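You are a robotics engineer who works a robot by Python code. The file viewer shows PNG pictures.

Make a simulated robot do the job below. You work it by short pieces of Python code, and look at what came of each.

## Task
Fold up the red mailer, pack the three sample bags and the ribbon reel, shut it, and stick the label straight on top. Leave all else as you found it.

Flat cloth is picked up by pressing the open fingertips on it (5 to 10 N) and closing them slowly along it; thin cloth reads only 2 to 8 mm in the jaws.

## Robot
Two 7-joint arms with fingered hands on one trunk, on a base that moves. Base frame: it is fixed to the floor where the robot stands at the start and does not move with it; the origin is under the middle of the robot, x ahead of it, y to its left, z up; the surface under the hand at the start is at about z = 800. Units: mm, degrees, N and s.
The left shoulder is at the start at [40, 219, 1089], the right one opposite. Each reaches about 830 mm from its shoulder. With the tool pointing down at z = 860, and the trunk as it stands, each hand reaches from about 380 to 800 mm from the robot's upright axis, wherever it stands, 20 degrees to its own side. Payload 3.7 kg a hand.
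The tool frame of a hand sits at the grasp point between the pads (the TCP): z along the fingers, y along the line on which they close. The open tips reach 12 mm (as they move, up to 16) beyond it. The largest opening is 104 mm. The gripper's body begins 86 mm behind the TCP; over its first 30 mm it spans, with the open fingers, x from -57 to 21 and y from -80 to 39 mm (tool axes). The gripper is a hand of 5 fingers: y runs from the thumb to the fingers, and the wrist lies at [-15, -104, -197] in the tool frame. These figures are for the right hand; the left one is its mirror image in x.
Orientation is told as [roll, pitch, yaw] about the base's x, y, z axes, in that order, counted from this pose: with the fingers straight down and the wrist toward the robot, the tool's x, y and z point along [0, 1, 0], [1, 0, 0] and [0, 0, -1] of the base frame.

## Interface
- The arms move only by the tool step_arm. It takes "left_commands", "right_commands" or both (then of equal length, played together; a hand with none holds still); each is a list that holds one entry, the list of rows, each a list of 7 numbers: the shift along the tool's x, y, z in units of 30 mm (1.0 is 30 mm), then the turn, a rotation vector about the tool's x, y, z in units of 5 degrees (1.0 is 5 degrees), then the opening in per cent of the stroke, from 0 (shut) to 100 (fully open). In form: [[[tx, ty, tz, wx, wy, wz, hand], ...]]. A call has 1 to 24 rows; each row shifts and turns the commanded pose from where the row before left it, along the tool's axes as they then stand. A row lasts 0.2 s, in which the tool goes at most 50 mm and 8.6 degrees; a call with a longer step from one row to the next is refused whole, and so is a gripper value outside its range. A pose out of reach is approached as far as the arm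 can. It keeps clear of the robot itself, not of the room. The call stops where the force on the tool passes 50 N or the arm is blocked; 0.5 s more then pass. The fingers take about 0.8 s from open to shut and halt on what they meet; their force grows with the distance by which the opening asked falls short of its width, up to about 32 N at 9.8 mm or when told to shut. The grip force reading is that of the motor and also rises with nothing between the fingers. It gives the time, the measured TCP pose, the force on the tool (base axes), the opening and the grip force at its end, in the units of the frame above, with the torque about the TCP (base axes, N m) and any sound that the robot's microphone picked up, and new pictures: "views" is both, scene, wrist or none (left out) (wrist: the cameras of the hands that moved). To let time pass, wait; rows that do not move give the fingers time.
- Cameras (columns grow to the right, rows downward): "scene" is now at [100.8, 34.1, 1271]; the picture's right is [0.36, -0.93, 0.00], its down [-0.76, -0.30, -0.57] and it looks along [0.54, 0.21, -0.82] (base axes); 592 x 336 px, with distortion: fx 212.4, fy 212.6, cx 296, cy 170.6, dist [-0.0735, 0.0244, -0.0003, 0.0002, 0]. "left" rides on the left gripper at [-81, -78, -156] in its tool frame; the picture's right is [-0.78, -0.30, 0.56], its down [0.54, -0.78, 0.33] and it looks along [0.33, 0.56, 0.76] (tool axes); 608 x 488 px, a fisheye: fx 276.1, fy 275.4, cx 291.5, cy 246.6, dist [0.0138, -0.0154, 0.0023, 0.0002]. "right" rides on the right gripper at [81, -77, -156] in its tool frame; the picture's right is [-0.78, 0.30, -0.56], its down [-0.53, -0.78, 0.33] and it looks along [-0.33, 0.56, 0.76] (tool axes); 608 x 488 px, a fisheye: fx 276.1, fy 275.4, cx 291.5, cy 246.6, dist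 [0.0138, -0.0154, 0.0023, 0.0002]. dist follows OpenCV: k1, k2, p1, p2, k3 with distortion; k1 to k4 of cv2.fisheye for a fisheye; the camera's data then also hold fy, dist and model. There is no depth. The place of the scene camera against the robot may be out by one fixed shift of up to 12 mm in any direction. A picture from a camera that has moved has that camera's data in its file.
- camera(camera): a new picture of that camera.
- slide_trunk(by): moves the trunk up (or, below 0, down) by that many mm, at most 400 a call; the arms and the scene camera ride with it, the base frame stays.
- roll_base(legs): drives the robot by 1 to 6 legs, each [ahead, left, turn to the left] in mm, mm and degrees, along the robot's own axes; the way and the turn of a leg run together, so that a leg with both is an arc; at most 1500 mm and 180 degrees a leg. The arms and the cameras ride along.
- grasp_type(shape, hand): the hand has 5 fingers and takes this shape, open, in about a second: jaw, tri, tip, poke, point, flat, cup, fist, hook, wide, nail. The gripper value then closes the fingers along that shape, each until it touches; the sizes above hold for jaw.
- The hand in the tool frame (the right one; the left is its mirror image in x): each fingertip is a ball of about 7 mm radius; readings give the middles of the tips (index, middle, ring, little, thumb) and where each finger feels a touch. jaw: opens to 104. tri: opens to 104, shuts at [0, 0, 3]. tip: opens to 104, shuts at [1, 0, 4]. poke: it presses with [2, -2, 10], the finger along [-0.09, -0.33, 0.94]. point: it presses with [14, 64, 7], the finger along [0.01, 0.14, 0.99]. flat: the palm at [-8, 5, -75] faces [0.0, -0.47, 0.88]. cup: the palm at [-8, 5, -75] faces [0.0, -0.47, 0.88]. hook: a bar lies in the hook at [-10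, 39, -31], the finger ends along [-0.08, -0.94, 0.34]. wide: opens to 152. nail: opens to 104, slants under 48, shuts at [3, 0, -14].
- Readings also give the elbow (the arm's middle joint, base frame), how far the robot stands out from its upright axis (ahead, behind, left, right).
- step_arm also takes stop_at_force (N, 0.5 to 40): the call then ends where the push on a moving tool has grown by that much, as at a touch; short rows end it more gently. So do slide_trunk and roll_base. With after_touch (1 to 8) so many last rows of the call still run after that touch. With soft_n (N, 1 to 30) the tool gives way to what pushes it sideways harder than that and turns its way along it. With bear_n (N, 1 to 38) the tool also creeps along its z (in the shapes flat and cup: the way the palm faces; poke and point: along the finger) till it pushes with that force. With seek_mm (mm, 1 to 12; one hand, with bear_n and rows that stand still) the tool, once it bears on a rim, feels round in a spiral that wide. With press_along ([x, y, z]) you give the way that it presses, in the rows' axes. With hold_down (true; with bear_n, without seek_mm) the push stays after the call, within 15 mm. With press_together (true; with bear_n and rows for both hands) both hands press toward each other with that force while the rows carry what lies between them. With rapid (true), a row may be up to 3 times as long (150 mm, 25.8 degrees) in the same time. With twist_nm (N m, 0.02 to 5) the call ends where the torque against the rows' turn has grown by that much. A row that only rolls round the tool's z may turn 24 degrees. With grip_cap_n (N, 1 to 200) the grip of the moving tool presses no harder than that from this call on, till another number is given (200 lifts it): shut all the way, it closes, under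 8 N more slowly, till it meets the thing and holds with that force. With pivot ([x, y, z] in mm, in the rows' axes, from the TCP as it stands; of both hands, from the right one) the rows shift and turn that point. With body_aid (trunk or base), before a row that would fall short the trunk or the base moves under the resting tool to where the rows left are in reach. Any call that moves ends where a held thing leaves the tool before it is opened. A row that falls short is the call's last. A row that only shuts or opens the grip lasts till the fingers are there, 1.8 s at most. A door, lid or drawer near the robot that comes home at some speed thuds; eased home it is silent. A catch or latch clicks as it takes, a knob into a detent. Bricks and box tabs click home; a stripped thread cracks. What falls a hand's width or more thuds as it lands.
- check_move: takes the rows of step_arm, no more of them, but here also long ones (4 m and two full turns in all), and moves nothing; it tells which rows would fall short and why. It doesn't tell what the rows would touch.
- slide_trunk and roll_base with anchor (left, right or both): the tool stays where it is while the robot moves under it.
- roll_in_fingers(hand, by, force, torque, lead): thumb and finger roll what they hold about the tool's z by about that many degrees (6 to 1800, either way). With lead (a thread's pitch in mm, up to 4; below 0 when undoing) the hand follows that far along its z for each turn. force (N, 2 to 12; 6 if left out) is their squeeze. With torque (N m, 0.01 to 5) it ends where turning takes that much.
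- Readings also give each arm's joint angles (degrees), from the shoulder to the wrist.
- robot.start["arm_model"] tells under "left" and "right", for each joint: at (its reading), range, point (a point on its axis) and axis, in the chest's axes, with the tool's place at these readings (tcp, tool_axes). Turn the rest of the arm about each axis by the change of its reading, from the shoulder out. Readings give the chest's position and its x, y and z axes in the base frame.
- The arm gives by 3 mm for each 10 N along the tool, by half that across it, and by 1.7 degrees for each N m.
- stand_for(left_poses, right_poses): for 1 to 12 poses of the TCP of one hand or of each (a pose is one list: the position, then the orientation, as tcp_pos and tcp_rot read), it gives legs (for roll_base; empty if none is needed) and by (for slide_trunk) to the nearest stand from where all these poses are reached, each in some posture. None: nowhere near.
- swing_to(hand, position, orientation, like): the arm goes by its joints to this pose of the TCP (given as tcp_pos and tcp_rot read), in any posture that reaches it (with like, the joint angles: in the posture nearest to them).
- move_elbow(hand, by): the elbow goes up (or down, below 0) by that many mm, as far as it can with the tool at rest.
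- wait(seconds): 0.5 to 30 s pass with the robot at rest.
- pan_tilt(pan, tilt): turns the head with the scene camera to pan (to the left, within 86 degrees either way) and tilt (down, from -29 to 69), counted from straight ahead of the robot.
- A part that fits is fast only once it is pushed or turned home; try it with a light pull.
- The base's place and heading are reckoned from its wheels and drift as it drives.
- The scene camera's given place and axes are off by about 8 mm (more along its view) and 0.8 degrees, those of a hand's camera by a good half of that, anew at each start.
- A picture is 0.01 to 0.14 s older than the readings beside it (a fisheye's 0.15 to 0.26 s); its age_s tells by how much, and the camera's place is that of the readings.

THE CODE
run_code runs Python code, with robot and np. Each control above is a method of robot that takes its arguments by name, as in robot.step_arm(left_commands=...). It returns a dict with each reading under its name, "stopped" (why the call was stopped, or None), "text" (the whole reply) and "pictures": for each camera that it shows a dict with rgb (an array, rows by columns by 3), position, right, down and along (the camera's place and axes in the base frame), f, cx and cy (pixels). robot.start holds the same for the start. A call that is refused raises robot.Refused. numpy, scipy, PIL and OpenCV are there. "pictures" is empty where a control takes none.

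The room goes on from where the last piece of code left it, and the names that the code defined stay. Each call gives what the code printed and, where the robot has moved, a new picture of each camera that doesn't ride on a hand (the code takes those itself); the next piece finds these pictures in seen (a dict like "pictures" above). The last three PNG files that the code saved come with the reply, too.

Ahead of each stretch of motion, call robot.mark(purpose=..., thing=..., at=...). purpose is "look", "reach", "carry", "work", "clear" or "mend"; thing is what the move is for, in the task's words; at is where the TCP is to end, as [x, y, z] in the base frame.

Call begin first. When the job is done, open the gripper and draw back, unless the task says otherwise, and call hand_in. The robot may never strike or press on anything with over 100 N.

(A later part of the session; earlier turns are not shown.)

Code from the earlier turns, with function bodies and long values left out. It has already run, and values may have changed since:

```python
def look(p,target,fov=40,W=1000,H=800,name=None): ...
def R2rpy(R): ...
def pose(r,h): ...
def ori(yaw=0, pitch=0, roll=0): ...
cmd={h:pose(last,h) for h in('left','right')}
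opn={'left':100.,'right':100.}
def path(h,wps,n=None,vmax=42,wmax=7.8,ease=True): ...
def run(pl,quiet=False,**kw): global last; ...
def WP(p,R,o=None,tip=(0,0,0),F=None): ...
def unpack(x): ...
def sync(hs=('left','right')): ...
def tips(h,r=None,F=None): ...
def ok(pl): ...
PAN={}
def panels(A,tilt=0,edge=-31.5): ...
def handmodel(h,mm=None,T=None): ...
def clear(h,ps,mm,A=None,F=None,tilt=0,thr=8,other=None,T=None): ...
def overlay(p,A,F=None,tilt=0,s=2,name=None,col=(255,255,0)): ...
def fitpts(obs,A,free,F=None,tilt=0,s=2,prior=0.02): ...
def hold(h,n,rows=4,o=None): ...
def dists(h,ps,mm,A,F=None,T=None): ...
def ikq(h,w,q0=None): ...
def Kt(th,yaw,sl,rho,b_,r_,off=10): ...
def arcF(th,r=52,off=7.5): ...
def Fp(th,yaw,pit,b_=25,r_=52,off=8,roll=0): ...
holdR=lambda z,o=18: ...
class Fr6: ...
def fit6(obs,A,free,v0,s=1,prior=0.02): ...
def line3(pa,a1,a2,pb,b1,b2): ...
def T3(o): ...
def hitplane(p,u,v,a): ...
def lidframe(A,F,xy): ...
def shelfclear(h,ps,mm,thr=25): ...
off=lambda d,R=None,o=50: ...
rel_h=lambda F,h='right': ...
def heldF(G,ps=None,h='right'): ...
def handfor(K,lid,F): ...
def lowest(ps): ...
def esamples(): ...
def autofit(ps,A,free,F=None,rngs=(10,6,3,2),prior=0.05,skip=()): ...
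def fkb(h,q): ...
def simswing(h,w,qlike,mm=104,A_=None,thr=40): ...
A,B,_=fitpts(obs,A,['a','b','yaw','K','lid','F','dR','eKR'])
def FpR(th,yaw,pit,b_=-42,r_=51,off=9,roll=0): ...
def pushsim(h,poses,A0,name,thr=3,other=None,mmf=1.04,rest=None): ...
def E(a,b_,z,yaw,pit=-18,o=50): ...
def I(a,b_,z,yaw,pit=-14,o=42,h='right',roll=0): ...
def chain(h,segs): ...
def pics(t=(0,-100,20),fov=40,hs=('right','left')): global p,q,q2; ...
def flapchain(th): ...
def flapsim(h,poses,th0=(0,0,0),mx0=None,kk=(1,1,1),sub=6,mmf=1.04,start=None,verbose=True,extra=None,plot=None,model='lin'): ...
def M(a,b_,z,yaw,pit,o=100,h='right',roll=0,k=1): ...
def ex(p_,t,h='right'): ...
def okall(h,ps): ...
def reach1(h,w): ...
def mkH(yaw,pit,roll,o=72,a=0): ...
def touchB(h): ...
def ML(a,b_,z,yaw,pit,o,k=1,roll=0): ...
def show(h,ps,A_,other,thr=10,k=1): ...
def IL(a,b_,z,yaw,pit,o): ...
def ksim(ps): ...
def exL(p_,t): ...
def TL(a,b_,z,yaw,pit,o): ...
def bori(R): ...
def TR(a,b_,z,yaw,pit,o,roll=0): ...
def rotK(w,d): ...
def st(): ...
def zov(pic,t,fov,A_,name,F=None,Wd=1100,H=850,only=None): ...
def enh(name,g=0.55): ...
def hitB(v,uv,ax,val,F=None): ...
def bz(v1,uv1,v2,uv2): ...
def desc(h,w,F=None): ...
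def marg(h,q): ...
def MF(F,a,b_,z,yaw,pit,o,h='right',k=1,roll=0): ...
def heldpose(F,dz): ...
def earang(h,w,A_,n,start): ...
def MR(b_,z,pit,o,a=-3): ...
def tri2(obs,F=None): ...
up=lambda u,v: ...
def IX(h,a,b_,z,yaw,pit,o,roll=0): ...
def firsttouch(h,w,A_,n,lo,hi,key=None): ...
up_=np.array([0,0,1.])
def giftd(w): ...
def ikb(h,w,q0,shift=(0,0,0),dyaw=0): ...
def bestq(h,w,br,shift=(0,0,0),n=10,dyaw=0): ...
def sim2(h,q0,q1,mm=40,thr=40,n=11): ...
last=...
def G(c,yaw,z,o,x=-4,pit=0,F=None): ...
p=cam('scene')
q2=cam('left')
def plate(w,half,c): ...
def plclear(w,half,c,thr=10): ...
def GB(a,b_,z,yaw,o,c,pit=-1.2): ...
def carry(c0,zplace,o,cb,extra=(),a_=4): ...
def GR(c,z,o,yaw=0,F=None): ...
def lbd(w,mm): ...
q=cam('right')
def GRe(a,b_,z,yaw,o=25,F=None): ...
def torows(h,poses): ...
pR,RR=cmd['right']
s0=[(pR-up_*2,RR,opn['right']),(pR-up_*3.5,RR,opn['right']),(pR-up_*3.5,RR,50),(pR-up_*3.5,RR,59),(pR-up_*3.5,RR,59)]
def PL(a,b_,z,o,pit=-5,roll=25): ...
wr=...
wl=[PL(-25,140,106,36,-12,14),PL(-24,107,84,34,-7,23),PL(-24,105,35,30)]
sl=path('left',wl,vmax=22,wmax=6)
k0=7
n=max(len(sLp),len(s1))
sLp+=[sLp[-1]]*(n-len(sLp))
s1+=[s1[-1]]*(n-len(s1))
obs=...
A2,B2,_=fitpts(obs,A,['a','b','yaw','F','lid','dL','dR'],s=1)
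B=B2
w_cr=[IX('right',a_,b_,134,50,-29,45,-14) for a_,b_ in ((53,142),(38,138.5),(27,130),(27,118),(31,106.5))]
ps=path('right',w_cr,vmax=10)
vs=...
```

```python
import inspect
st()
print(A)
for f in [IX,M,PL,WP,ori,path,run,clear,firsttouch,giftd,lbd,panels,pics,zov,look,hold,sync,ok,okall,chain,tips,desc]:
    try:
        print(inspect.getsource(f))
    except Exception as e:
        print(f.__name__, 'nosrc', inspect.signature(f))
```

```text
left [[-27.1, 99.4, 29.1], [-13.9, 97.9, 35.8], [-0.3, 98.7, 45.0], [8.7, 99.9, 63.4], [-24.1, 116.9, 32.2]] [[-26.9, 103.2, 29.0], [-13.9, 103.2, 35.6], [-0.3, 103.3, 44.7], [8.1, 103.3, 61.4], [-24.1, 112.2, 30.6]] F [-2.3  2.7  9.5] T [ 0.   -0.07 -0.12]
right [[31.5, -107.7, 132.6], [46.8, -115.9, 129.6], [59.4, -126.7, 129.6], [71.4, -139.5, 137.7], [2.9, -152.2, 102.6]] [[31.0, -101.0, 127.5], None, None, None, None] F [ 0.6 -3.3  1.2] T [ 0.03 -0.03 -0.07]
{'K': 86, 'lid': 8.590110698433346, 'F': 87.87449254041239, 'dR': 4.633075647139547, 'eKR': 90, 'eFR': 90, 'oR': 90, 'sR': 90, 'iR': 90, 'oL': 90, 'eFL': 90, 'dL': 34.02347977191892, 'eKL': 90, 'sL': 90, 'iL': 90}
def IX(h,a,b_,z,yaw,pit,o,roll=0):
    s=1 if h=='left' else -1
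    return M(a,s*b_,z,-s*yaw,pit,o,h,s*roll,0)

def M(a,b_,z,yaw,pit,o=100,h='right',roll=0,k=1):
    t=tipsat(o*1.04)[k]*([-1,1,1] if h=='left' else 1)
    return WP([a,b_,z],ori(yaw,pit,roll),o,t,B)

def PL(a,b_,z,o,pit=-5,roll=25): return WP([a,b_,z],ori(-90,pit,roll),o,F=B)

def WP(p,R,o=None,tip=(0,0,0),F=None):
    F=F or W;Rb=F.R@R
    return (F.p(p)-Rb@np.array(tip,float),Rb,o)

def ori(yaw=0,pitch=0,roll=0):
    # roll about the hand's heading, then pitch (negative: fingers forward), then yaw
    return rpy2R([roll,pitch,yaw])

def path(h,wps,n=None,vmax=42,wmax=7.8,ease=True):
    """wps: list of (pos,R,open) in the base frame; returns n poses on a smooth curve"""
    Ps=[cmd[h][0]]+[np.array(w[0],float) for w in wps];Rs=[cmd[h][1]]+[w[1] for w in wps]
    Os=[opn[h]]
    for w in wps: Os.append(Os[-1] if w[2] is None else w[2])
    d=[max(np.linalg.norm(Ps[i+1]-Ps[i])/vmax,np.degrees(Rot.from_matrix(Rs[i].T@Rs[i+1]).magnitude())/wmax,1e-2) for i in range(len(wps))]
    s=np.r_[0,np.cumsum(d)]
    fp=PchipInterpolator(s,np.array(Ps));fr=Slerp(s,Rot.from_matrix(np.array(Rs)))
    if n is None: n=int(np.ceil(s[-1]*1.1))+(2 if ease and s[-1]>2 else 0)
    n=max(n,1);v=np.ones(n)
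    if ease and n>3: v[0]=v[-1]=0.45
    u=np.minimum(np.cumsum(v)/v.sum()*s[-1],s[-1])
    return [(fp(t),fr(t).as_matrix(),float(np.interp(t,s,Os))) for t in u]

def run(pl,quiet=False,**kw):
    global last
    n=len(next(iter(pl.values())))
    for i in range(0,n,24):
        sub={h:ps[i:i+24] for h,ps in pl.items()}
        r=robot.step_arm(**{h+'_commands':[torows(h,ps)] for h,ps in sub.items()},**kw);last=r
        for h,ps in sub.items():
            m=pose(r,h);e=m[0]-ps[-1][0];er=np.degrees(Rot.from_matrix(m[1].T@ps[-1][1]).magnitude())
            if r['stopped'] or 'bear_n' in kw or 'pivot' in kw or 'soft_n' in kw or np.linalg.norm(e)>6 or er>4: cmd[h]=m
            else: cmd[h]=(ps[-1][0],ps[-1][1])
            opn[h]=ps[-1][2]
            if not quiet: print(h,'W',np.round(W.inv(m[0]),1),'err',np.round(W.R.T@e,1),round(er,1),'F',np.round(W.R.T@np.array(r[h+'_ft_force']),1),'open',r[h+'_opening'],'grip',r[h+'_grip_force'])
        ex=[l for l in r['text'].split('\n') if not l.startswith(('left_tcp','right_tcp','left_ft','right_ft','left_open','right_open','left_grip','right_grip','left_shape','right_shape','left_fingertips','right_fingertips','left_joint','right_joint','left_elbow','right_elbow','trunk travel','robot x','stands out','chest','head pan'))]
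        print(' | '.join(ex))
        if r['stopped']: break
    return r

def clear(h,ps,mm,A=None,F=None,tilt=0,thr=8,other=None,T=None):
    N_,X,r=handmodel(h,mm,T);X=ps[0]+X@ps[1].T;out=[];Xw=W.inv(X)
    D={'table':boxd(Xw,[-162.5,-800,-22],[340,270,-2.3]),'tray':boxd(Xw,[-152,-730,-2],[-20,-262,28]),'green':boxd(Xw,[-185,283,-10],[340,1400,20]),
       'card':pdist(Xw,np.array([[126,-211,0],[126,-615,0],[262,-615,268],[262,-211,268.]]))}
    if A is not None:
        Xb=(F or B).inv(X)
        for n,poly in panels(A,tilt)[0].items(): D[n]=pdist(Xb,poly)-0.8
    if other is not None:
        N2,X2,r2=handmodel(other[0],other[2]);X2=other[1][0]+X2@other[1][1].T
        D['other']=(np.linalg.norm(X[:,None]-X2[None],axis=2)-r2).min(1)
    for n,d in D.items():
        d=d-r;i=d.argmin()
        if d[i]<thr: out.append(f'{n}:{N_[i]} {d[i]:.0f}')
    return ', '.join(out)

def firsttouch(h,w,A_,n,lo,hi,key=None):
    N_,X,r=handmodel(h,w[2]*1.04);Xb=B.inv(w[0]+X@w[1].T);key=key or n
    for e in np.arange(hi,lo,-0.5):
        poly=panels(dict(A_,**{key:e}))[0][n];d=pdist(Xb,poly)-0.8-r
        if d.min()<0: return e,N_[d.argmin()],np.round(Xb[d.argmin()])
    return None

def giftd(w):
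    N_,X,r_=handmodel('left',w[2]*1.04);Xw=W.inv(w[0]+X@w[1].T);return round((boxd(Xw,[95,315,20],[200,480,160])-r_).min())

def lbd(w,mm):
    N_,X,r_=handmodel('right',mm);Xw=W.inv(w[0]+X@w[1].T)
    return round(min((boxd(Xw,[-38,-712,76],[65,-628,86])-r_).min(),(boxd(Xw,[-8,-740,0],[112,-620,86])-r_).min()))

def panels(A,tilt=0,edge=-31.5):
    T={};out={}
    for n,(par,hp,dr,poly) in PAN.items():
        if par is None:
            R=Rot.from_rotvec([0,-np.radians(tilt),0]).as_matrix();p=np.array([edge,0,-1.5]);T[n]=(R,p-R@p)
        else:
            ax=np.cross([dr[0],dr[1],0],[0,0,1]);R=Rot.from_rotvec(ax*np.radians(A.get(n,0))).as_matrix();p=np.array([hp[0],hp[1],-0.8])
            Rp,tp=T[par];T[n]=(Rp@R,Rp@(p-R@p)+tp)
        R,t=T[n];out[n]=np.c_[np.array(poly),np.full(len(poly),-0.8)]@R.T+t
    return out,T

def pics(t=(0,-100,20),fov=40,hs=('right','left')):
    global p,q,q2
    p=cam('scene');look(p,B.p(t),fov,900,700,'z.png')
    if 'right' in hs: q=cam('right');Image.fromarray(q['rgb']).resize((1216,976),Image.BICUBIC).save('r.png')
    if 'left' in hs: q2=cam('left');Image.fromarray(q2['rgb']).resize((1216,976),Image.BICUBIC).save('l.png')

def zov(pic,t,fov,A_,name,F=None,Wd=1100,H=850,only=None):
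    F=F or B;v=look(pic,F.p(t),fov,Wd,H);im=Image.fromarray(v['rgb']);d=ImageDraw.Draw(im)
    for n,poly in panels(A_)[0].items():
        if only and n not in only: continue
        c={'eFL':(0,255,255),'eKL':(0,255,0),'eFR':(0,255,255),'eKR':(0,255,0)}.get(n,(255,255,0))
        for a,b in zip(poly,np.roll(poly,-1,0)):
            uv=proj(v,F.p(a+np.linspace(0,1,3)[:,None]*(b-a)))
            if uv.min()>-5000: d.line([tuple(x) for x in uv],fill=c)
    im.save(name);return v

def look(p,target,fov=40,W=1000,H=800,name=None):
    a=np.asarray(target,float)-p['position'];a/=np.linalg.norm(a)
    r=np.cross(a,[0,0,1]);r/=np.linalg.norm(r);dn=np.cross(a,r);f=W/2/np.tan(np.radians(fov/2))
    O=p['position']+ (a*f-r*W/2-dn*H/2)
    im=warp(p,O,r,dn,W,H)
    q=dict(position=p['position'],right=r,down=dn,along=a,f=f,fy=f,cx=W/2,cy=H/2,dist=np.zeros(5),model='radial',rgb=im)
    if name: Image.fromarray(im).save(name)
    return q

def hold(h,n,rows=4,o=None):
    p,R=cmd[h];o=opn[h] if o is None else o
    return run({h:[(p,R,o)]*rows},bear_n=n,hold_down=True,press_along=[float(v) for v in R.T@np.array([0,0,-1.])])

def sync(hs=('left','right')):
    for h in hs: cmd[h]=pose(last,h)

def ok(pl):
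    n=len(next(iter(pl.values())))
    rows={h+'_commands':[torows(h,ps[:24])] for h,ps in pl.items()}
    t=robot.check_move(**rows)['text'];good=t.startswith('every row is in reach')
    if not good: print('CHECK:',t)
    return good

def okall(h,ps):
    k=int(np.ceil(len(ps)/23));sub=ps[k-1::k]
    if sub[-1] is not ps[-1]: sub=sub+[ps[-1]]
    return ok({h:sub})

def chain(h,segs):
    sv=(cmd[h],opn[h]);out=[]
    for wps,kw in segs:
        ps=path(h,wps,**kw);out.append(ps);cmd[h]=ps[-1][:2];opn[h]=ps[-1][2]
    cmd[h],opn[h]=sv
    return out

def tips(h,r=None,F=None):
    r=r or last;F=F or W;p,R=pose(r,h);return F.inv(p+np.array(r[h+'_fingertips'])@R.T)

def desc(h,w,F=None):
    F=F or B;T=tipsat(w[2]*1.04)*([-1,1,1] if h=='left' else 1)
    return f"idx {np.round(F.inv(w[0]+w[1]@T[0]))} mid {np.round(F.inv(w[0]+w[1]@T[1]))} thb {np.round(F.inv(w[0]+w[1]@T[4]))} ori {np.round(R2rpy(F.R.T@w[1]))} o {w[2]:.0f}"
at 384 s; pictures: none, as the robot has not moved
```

```python
A['dR']=80
pics((0,0,70),50)
print(PAN['lid'],PAN['tuck'],PAN['dL'],PAN['dR'])
for h in ('left','right'): print(h,np.round(B.inv(pose(last,h)[0]),1),np.round(R2rpy(B.R.T@pose(last,h)[1]),1),last[h+'_joint_angles'] if h+'_joint_angles' in last else [k for k in last if h in k])
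```

```text
('K', (129.5, 0), (1, 0), [(129.5, -97.5), (259, -97.5), (259, 97.5), (129.5, 97.5)]) ('lid', (259, 0), (1, 0), [(259, -93), (300, -93), (311, -87), (316, -74), (316, 74), (311, 87), (300, 93), (259, 93)]) ('lid', (0, 97.5), (0, 1), [(132, 97.5), (134, 111), (148, 129), (166, 143), (186, 152), (233, 152), (252, 99), (252, 97.5)]) ('lid', (0, -97.5), (0, -1), [(132, -97.5), (134, -111), (148, -129), (166, -143), (186, -152), (233, -152), (252, -99), (252, -97.5)])
left [-24.4 110.5  32.6] [ 25.4  -5.2 -93.5] ['left_tcp_pos', 'left_tcp_rot', 'left_ft_force', 'left_ft_torque', 'left_opening', 'left_grip_force', 'left_shape', 'left_fingertips', 'left_touch', 'left_joint angles', 'left_elbow', 'trunk travel left (down, up)']
right [  20.  -133.   120.1] [ 13.9 -29.4  49.9] ['right_tcp_pos', 'right_tcp_rot', 'right_ft_force', 'right_ft_torque', 'right_opening', 'right_grip_force', 'right_shape', 'right_fingertips', 'right_touch', 'right_joint angles', 'right_elbow', "right joints allow a turn about the tool's z of"]
at 384 s; pictures: z.png, r.png, l.png
```

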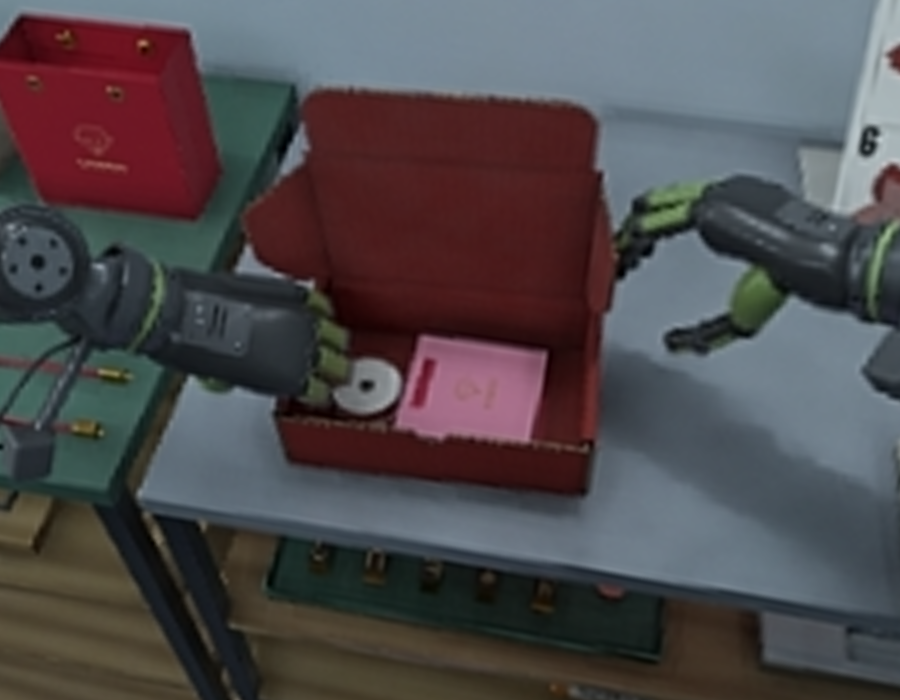

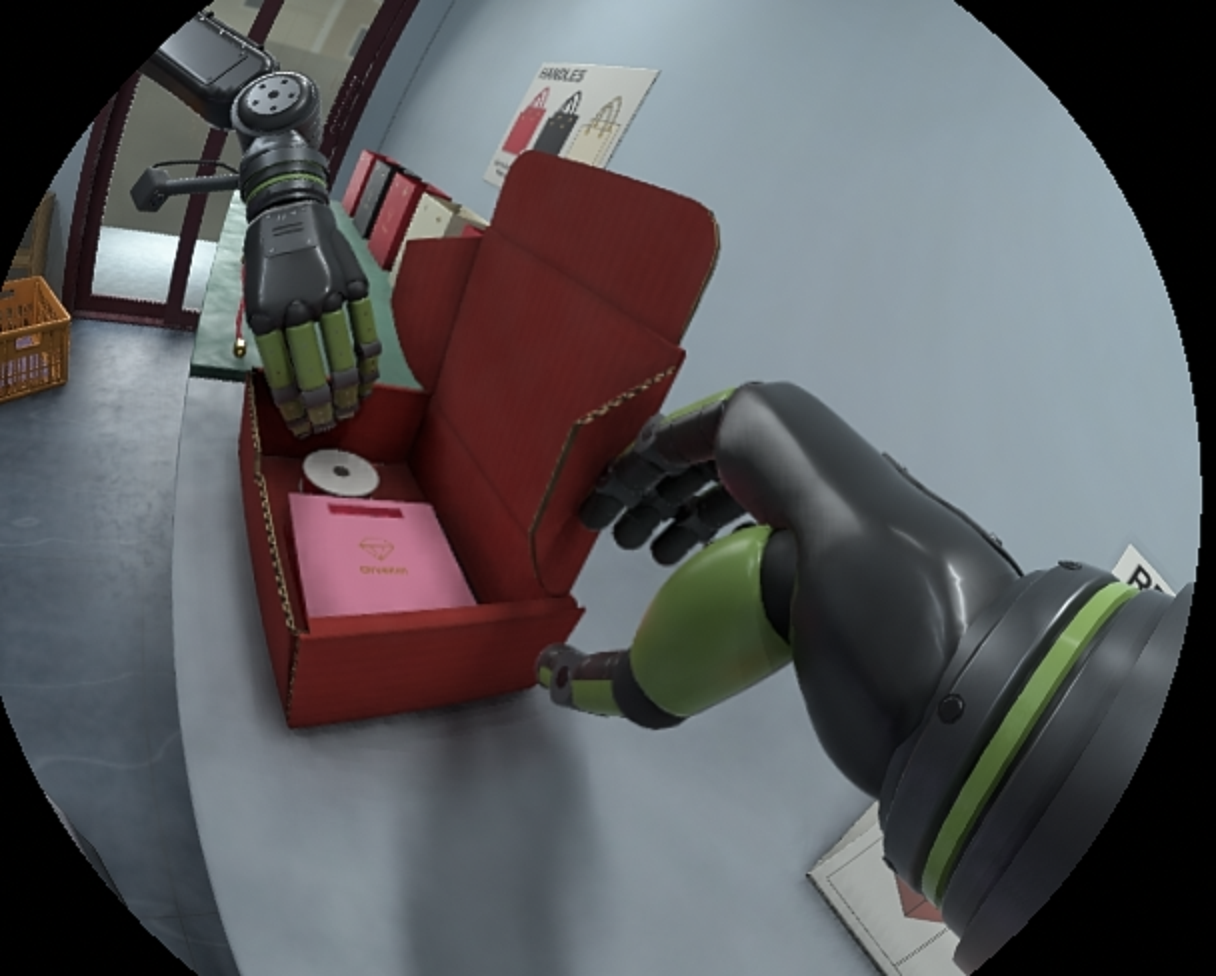

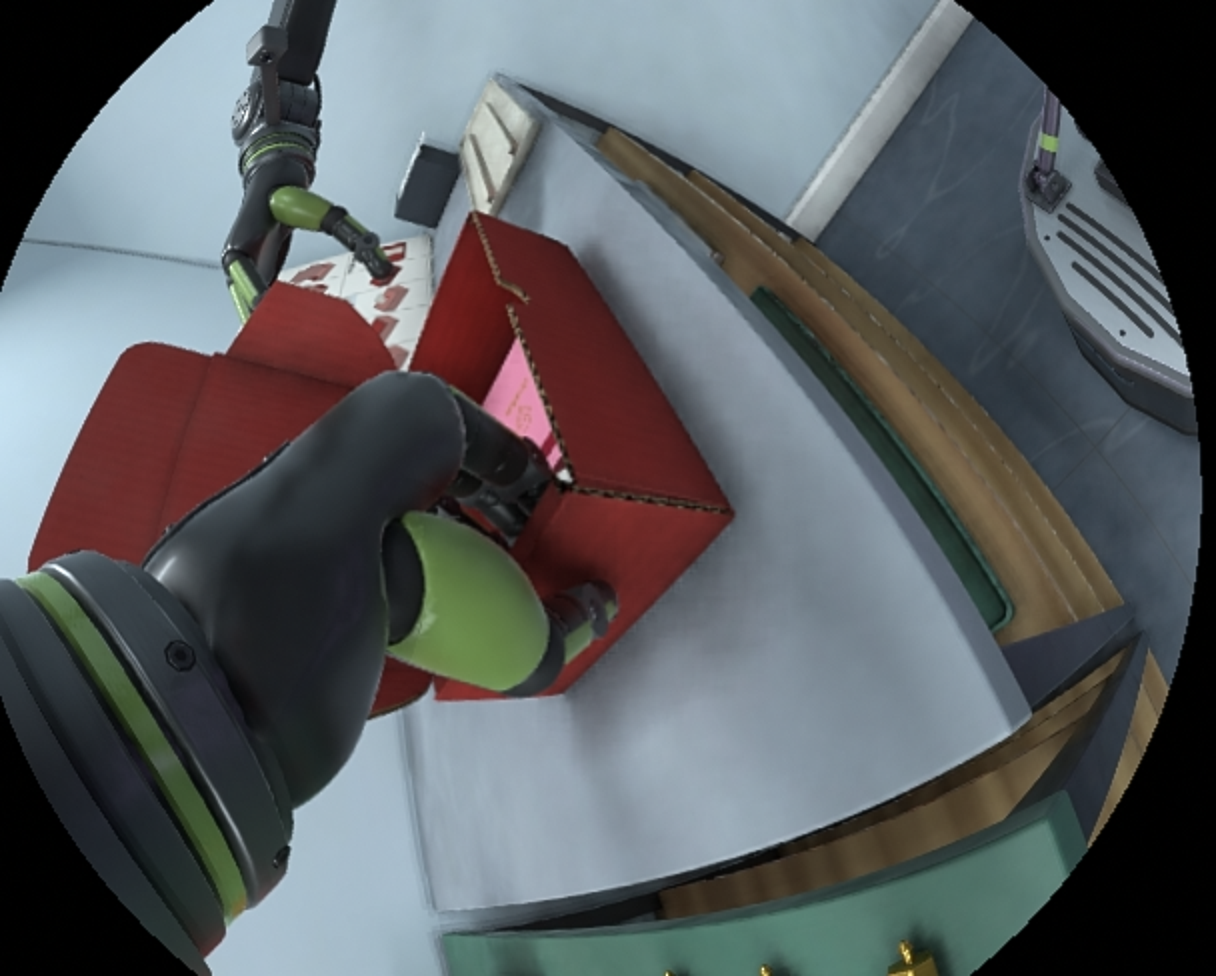

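```python
print(cmd['right'][0],pose(last,'right')[0],opn)
for (a_,b_) in [(31,106.5),(34,113),(38,120),(44,133),(48,138),(51,140),(54,143),(56,146)]:
    w=IX('right',a_,b_,134,50,-29,45,-14)
    print(a_,b_,firsttouch('right',w,A,'dR',0,100))
for (a_,b_) in [(44,133),(48,138),(51,140),(54,143)]:
    for pit in (-28,-35):
        w=IX('left',a_,b_,134,50,pit,45,-14)
        print('L',a_,b_,pit,firsttouch('left',w,A,'dL',0,100),giftd(w))
print(last['left_joint angles'],last['right_joint angles'])
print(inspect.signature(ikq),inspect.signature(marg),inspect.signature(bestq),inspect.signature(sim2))
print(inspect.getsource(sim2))
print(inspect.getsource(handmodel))
```

```text
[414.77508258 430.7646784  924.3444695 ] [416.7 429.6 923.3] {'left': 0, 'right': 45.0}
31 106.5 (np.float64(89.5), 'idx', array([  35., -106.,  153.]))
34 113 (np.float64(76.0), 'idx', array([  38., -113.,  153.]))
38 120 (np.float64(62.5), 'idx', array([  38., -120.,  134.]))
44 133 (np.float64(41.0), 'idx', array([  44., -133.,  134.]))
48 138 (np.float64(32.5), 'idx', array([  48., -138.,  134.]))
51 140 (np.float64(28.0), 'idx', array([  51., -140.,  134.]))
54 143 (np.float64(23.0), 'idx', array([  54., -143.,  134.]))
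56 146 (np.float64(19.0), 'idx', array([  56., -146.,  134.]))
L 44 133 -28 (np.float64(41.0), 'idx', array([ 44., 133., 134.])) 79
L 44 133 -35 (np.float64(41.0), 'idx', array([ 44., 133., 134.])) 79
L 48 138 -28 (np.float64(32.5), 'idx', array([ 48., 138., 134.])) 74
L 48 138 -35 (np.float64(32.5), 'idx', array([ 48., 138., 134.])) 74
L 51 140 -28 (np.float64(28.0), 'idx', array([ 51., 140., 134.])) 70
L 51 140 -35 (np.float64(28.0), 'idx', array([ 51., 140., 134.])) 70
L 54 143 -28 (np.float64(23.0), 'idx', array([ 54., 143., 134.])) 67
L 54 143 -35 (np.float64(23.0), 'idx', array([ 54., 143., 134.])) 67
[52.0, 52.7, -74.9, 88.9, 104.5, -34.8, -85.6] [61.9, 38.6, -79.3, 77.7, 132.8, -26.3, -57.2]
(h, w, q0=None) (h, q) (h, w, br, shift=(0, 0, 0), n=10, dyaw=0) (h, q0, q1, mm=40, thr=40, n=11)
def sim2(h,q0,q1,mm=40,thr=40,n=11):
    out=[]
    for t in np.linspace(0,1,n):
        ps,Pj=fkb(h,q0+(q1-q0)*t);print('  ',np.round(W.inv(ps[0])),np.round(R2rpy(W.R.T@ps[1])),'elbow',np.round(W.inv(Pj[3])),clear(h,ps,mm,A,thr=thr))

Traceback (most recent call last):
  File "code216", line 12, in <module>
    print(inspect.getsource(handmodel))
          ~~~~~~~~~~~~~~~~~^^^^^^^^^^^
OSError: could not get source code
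at 384 s; pictures: none, as the robot has not moved
```

```python
A['dR']=25
sv=(cmd['left'],opn['left'])
print(np.round(B.inv(cmd['left'][0]),1),np.round(R2rpy(B.R.T@cmd['left'][1]),1))
def relL():
    m=pose(last,'left');return m
m=pose(last,'left')
w0=(m[0]+B.R@[0,-1,1.5],m[1],0)
w1=(m[0]+B.R@[0,-2,2.5],m[1],22)
w2=(m[0]+B.R@[-8,-1,30],m[1],26)
w3=IX('left',-32,104,84,88,-7,30,15)
w4=IX('left',-22,140,104,76,-12,40,2)
w5=IX('left',8,172,122,62,-20,45,-8)
w6=IX('left',42,162,132,52,-29,45,-13)
w7=IX('left',52,143,134,50,-31,45,-14)
for w in (w1,w2,w3,w4,w5,w6,w7): print(desc('left',w),'|',clear('left',w,w[2]*1.04,A,thr=12),giftd(w))
ps=chain('left',[([w1],dict(n=2)),([w2,w3,w4,w5,w6,w7],dict(vmax=30))])
print([len(x) for x in ps])
for w in ps[1]: print(desc('left',w),'|',clear('left',w,w[2]*1.04,A,thr=12),giftd(w))
ok({'left':ps[0]+ps[1]})
```

```text
[-24.2 110.4  29. ] [ 25.   -5.  -93.3]
idx [-29.  90.  31.] mid [-14.  90.  37.] thb [-22. 127.  30.] ori [ 25.  -5. -93.] o 22 | F:idxP 10, eFL:mid 8, eKL:ring 10, oL:ring 11, sL:lit 7, iL:ring 5 191
idx [-37.  89.  59.] mid [-22.  89.  65.] thb [-30. 130.  58.] ori [ 25.  -5. -93.] o 26 | eFL:idx 9, sL:mid 6, iL:idx 6 199
idx [-32. 104.  84.] mid [-16. 105.  87.] thb [-28. 150.  80.] ori [ 15.  -7. -88.] o 30 |  177
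idx [-22. 140. 104.] mid [ -6. 144. 104.] thb [-30. 195.  93.] ori [  2. -12. -76.] o 40 | dL:litP -1 140
idx [  8. 172. 122.] mid [ 23. 179. 119.] thb [-14. 225. 101.] ori [ -8. -20. -62.] o 45 |  93
idx [ 42. 162. 132.] mid [ 56. 170. 128.] thb [ 14. 207. 102.] ori [-13. -29. -52.] o 45 |  67
idx [ 52. 143. 134.] mid [ 66. 151. 130.] thb [ 23. 187. 102.] ori [-14. -31. -50.] o 45 | dL:idx 7 68
[2, 13]
idx [-33.  90.  42.] mid [-18.  90.  49.] thb [-26. 129.  42.] ori [ 25.  -5. -93.] o 23 | F:idxP 12, eFL:mid 8, oL:ring 11, sL:ring 5, iL:ring 5 195
idx [-37.  89.  62.] mid [-22.  89.  68.] thb [-30. 131.  61.] ori [ 24.  -5. -93.] o 26 | eFL:idx 9, sL:idx 6, iL:idx 6 198
idx [-34.  96.  77.] mid [-18.  97.  81.] thb [-29. 141.  74.] ori [ 19.  -6. -90.] o 29 | oL:idx 11, sL:idx 8, iL:idx 8 186
idx [-31. 107.  87.] mid [-15. 109.  90.] thb [-28. 154.  82.] ori [ 14.  -8. -87.] o 31 |  174
idx [-28. 119.  94.] mid [-12. 122.  96.] thb [-29. 170.  87.] ori [  9. -10. -83.] o 35 |  162
idx [-24. 133. 101.] mid [ -8. 137. 101.] thb [-29. 187.  91.] ori [  5. -11. -78.] o 38 | dL:litP 2 148
idx [-19. 147. 107.] mid [ -3. 151. 106.] thb [-29. 202.  94.] ori [  1. -13. -74.] o 41 | dL:litP 6 134
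idx [ -9. 162. 114.] mid [  6. 167. 112.] thb [-24. 216.  98.] ori [ -3. -16. -69.] o 43 |  115
idx [  4. 171. 120.] mid [ 19. 178. 117.] thb [-16. 225. 100.] ori [ -7. -19. -64.] o 44 |  98
idx [ 17. 171. 125.] mid [ 32. 178. 122.] thb [ -7. 222. 101.] ori [ -9. -23. -59.] o 45 |  85
idx [ 34. 166. 130.] mid [ 48. 173. 126.] thb [  7. 213. 102.] ori [-12. -27. -54.] o 45 |  72
idx [ 48. 154. 133.] mid [ 61. 162. 129.] thb [ 19. 198. 102.] ori [-14. -30. -51.] o 45 | dL:idx 10 66
idx [ 52. 143. 134.] mid [ 66. 151. 130.] thb [ 23. 187. 102.] ori [-14. -31. -50.] o 45 | dL:idx 7 68
at 384 s; pictures: scene
```

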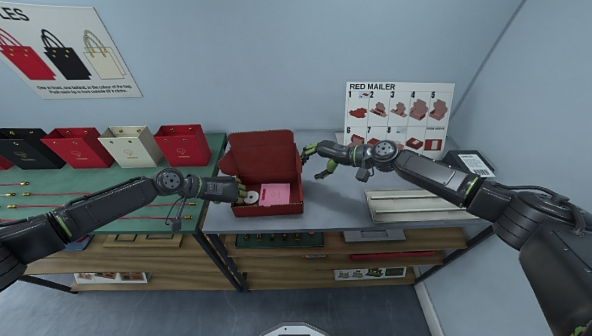

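```python
w3=IX('left',-38,104,84,88,-7,30,15)
w4=IX('left',-36,146,102,78,-12,40,2)
w5=IX('left',4,176,122,62,-20,45,-8)
w6=IX('left',42,166,132,52,-29,45,-13)
w7=IX('left',52,148,134,50,-30,45,-14)
psL=chain('left',[([w0],dict(n=1)),([w1],dict(n=2)),([w2,w3,w4,w5,w6,w7],dict(vmax=30))])
for w in psL[2]: print(desc('left',w),'|',clear('left',w,w[2]*1.04,A,thr=12),giftd(w))
psR=path('right',[IX('right',38,120,134,50,-29,45,-14),IX('right',45,134,134,50,-30,45,-14),IX('right',54,146,134,50,-30,45,-14)],n=5)
if ok({'right':psR}) and ok({'left':sum(psL,[])}):
    robot.mark(purpose='clear',thing='right dust flap of the mailer',at=[float(v) for v in psR[-1][0]])
    run({'right':psR})
    robot.mark(purpose='reach',thing='left dust flap of the mailer',at=[float(v) for v in w7[0]])
    run({'left':sum(psL,[])})
    st();pics((0,0,70),50)
```

```text
idx [-33.  90.  42.] mid [-17.  90.  49.] thb [-25. 129.  42.] ori [ 25.  -5. -93.] o 23 | eFL:mid 8, oL:ring 11, sL:ring 6, iL:ring 5 194
idx [-38.  89.  62.] mid [-22.  89.  68.] thb [-31. 131.  61.] ori [ 24.  -5. -93.] o 26 | eFL:idx 9, oL:idx 12, sL:idx 6, iL:idx 6 198
idx [-38.  96.  77.] mid [-22.  97.  81.] thb [-33. 141.  74.] ori [ 19.  -6. -90.] o 29 | oL:idx 11, sL:idx 8, iL:idx 8 190
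idx [-38. 107.  87.] mid [-22. 109.  89.] thb [-35. 155.  82.] ori [ 14.  -8. -87.] o 31 |  180
idx [-38. 124.  94.] mid [-22. 126.  95.] thb [-39. 175.  86.] ori [  9. -10. -83.] o 35 |  168
idx [-37. 141. 100.] mid [-21. 145. 100.] thb [-42. 195.  90.] ori [  4. -11. -79.] o 39 |  154
idx [-31. 155. 107.] mid [-15. 159. 106.] thb [-40. 210.  93.] ori [  0. -14. -75.] o 41 |  140
idx [-18. 168. 114.] mid [ -3. 173. 112.] thb [-33. 223.  97.] ori [ -3. -17. -70.] o 43 |  121
idx [ -2. 176. 120.] mid [ 13. 182. 117.] thb [-22. 230. 100.] ori [ -7. -19. -64.] o 44 |  102
idx [ 14. 175. 125.] mid [ 28. 182. 122.] thb [-10. 226. 101.] ori [ -9. -23. -59.] o 45 |  87
idx [ 33. 170. 130.] mid [ 47. 178. 126.] thb [  6. 217. 101.] ori [-12. -27. -55.] o 45 |  72
idx [ 48. 159. 133.] mid [ 61. 167. 129.] thb [ 19. 203. 102.] ori [-13. -30. -51.] o 45 |  64
idx [ 52. 148. 134.] mid [ 66. 156. 130.] thb [ 22. 192. 103.] ori [-14. -30. -50.] o 45 | dL:idx 10 66
right W [  -2.  -101.3  121.2] err [1.4 0.1 0.5] 0.3 F [0.7 0.  1.2] open 47.0 grip 0.1
time: 385.0 | left_touch: [[-9.7, 7.2, 3.2], [10.7, 6.7, 2.1], [26.6, 7.6, 0.2], [42.2, 7.5, -10.9], [-0.9, -1.3, 0.8]] | right joints allow a turn about the tool's z of: [50.0, -50.0]
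left W [-14.7 244.4 118.1] err [-0.9  2.2 -2.6] 0.2 F [ 0.2 -0.1 -0.4] open 46.1 grip 0.1
time: 389.1 | left joints allow a turn about the tool's z of: [40.0, -30.0]
left [[50.8, 149.5, 131.2], [64.9, 158.6, 127.7], [78.8, 168.8, 128.0], [90.3, 181.9, 136.2], [21.2, 193.9, 99.7]] [] F [ 0.2 -0.1 -0.4] T [-0.01 -0.01  0.  ]
right [[55.5, -142.6, 134.6], [69.0, -151.4, 131.4], [81.7, -162.1, 131.5], [93.8, -174.9, 139.6], [25.6, -187.6, 103.8]] [] F [ 0.4  0.1 -0.5] T [-0.02 -0.04 -0.01]
at 389 s; pictures: scene, z.png, r.png, l.png
```

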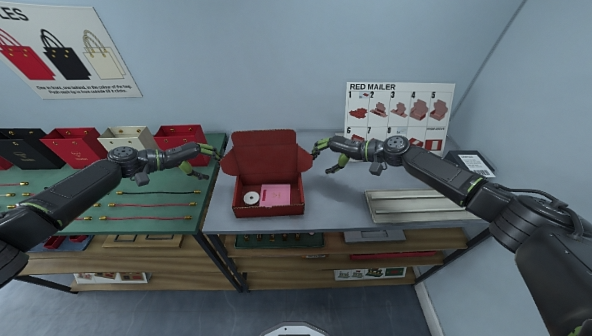

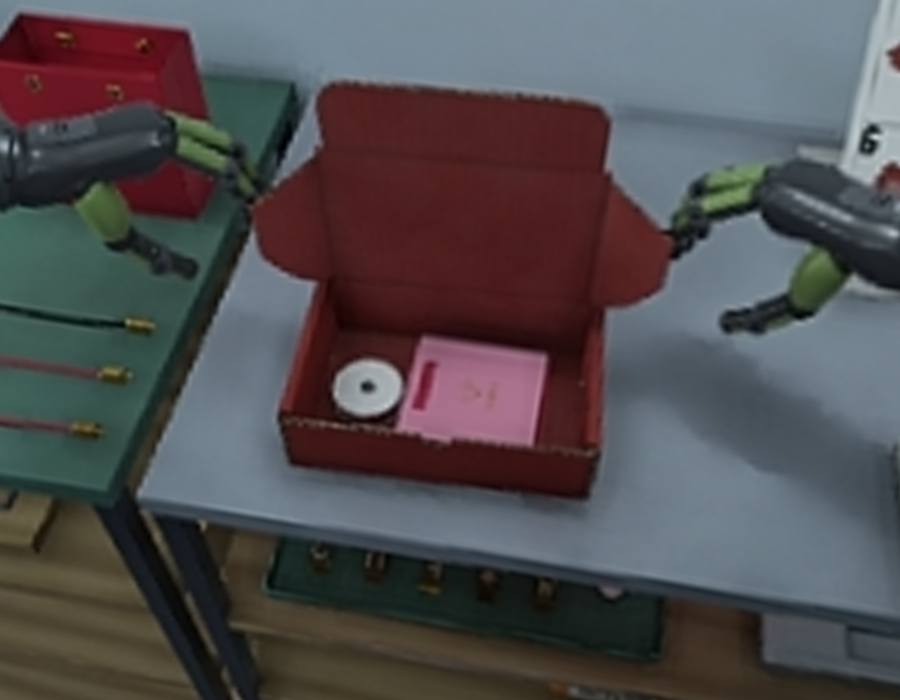

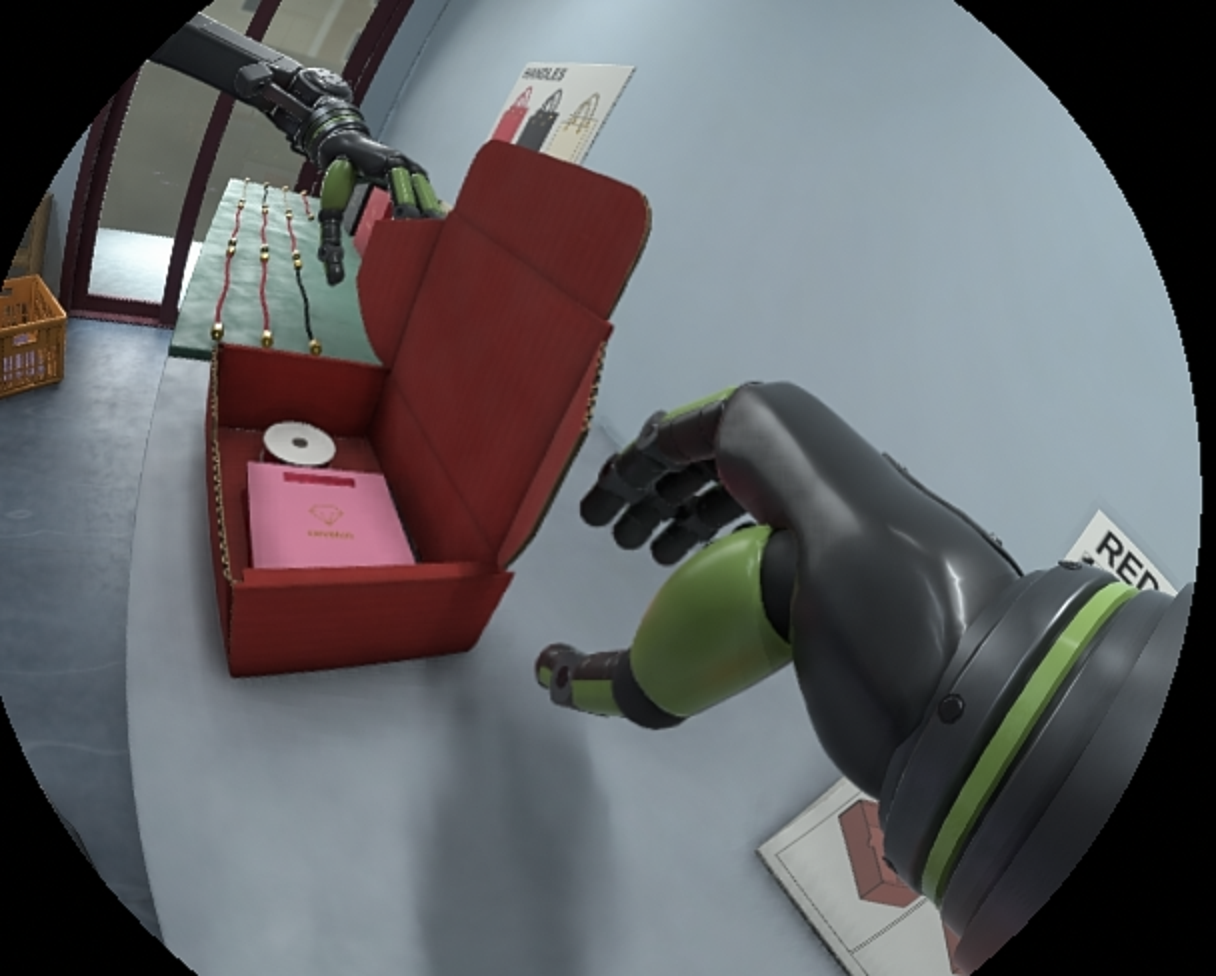

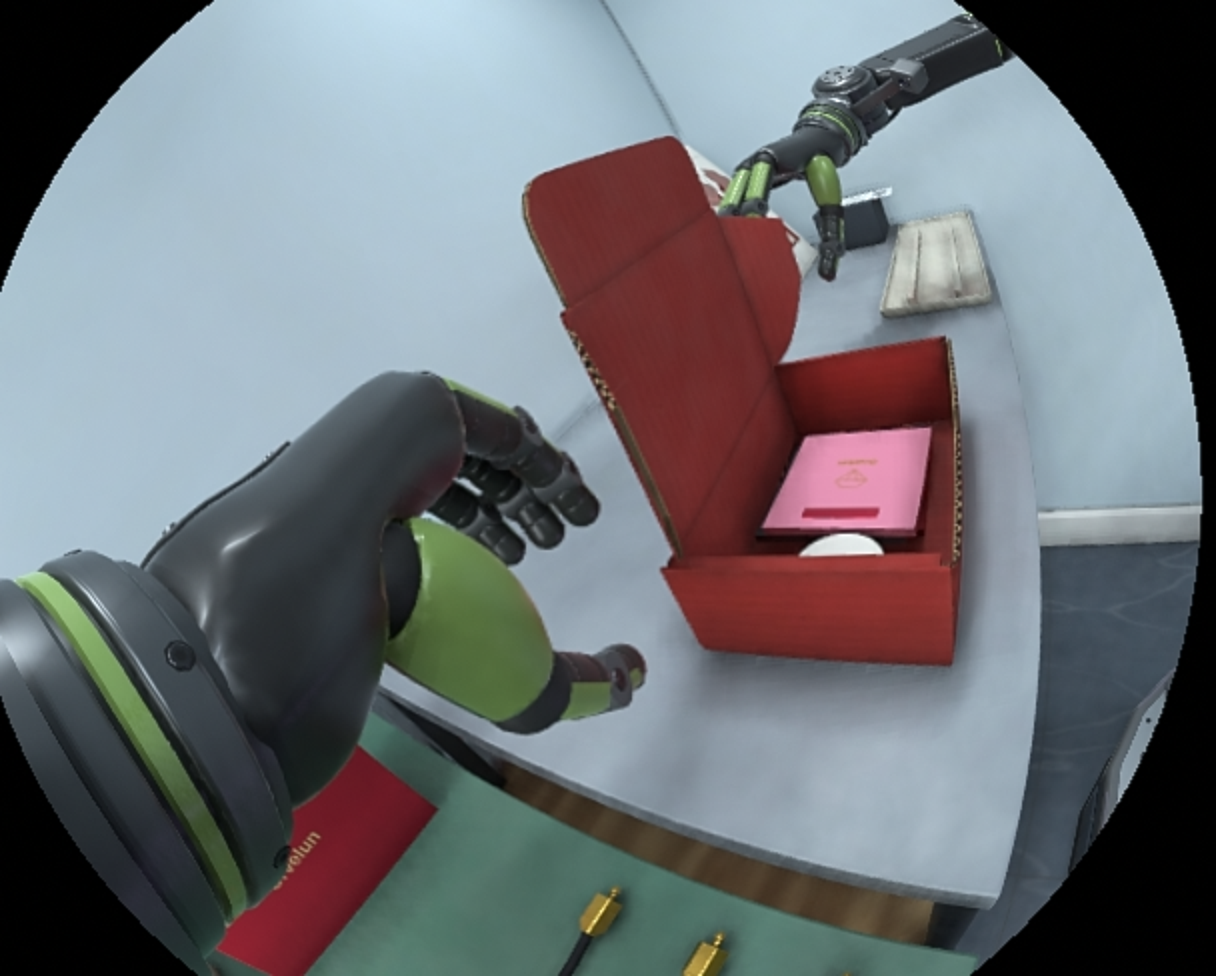

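```python
vR=zov(q,(0,-30,100),75,A,'r.png',only=['F','K','lid','tuck','dL','dR','oL','oR','sL','sR'])
vL=zov(q2,(0,30,100),75,A,'l.png',only=['F','K','lid','tuck','dL','dR','oL','oR','sL','sR'])
print({k:PAN[k] for k in ['F','K','oR','oL']})
```

```text
{'F': ('base', (-66.5, 0), (-1, 0), [(-66.5, -105), (-129.5, -105), (-129.5, 105), (-66.5, 105)]), 'K': ('base', (66.5, 0), (1, 0), [(66.5, -105), (129.5, -105), (129.5, 105), (66.5, 105)]), 'oR': ('base', (0, -108.5), (0, -1), [(-67.5, -108.5), (67.5, -108.5), (67.5, -171.5), (-67.5, -171.5)]), 'oL': ('base', (0, 108.5), (0, 1), [(-67.5, 108.5), (67.5, 108.5), (67.5, 171.5), (-67.5, 171.5)])}
at 389 s; pictures: r.png, l.png
```

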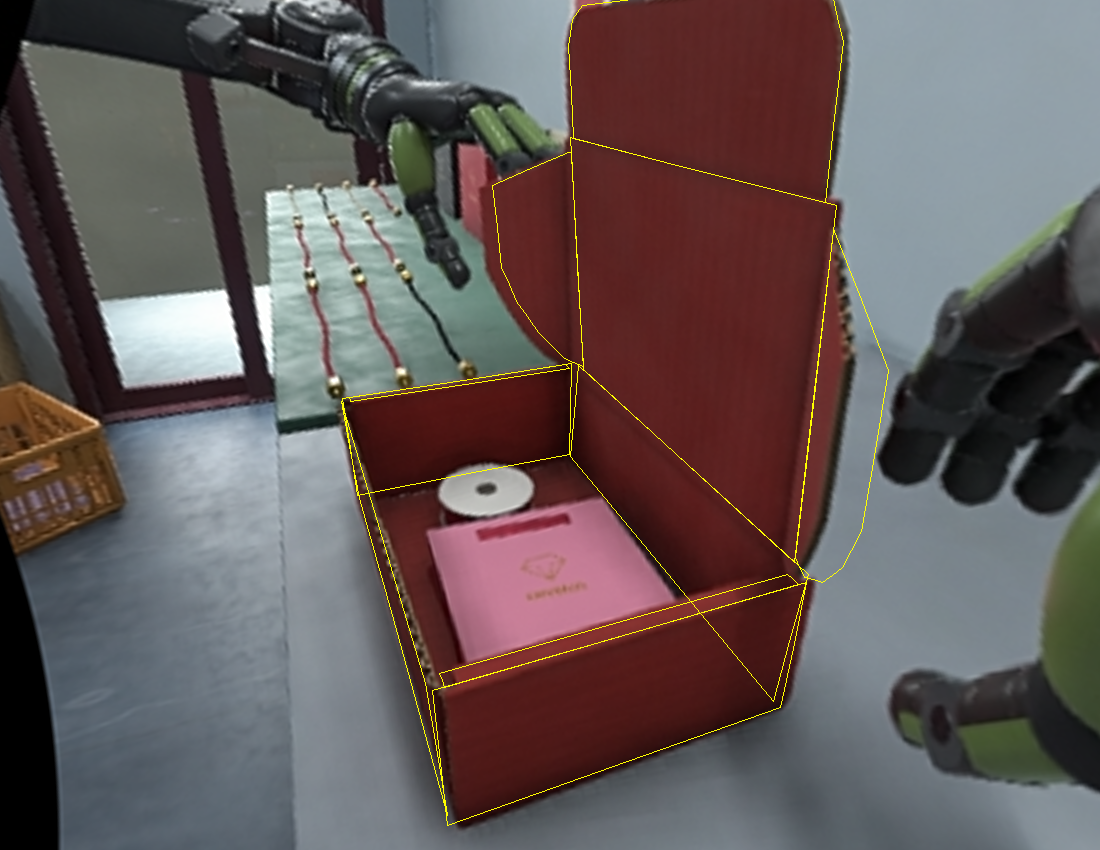

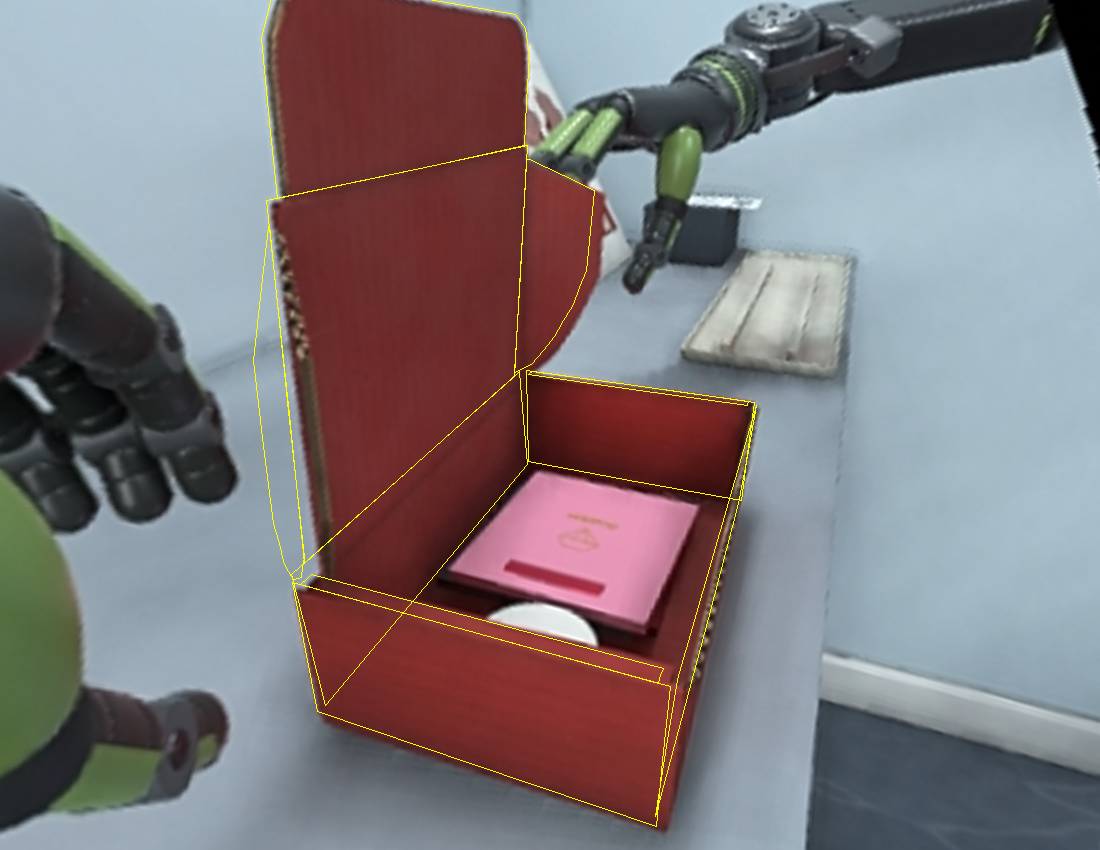

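```python
obs=[(vR,'oR',(-67.5,-171.5),445,689),(vR,'oR',(67.5,-171.5),813,580),(vR,'oR',(-67.5,-108.5),457,823),(vR,'oR',(67.5,-108.5),786,706),
(vR,'lid',(259,-97.5),842,202),(vR,'lid',(259,97.5),571,138),(vR,'dL',(233,152),481,186),(vR,'dR',(233,-152),852,357),(vR,'oL',(-67.5,171.5),345,400),
(vL,'oL',(-67.5,171.5),682,693),(vL,'oL',(67.5,171.5),297,592),(vL,'oL',(-67.5,108.5),665,828),(vL,'oL',(67.5,108.5),324,721),
(vL,'lid',(259,97.5),273,203),(vL,'lid',(259,-97.5),528,146),(vL,'dR',(233,-152),606,193),(vL,'dL',(233,152),301,358),(vL,'oR',(-67.5,-171.5),755,404)]
A2,B2,_=fitpts(obs,A,['a','b','yaw','lid','dL','dR'],s=1)
A3,B3,_=fitpts(obs,A,['a','b','yaw','lid','dL','dR','K'],s=1)
```

```text
{'a': -48.9, 'b': 68.2, 'yaw': 2.8, 'lid': 8.1, 'dL': 43.2, 'dR': 36.4} res [3.7 4.  4.  4.4 1.6 4.6 3.3 8.9 6.5 9.8 6.  4.5 5.8 4.9 6.9 6.3 0.5 5.7]
{'a': -48.8, 'b': 68.0, 'yaw': 2.8, 'lid': 5.1, 'dL': 42.0, 'dR': 35.7, 'K': 88.3} res [ 3.6  3.4  4.3  4.1  2.1  6.2  3.5  7.6  6.4 10.4  6.2  5.1  6.   2.7
  5.4  5.   1.2  6.1]
at 389 s; pictures: none, as the robot has not moved
```

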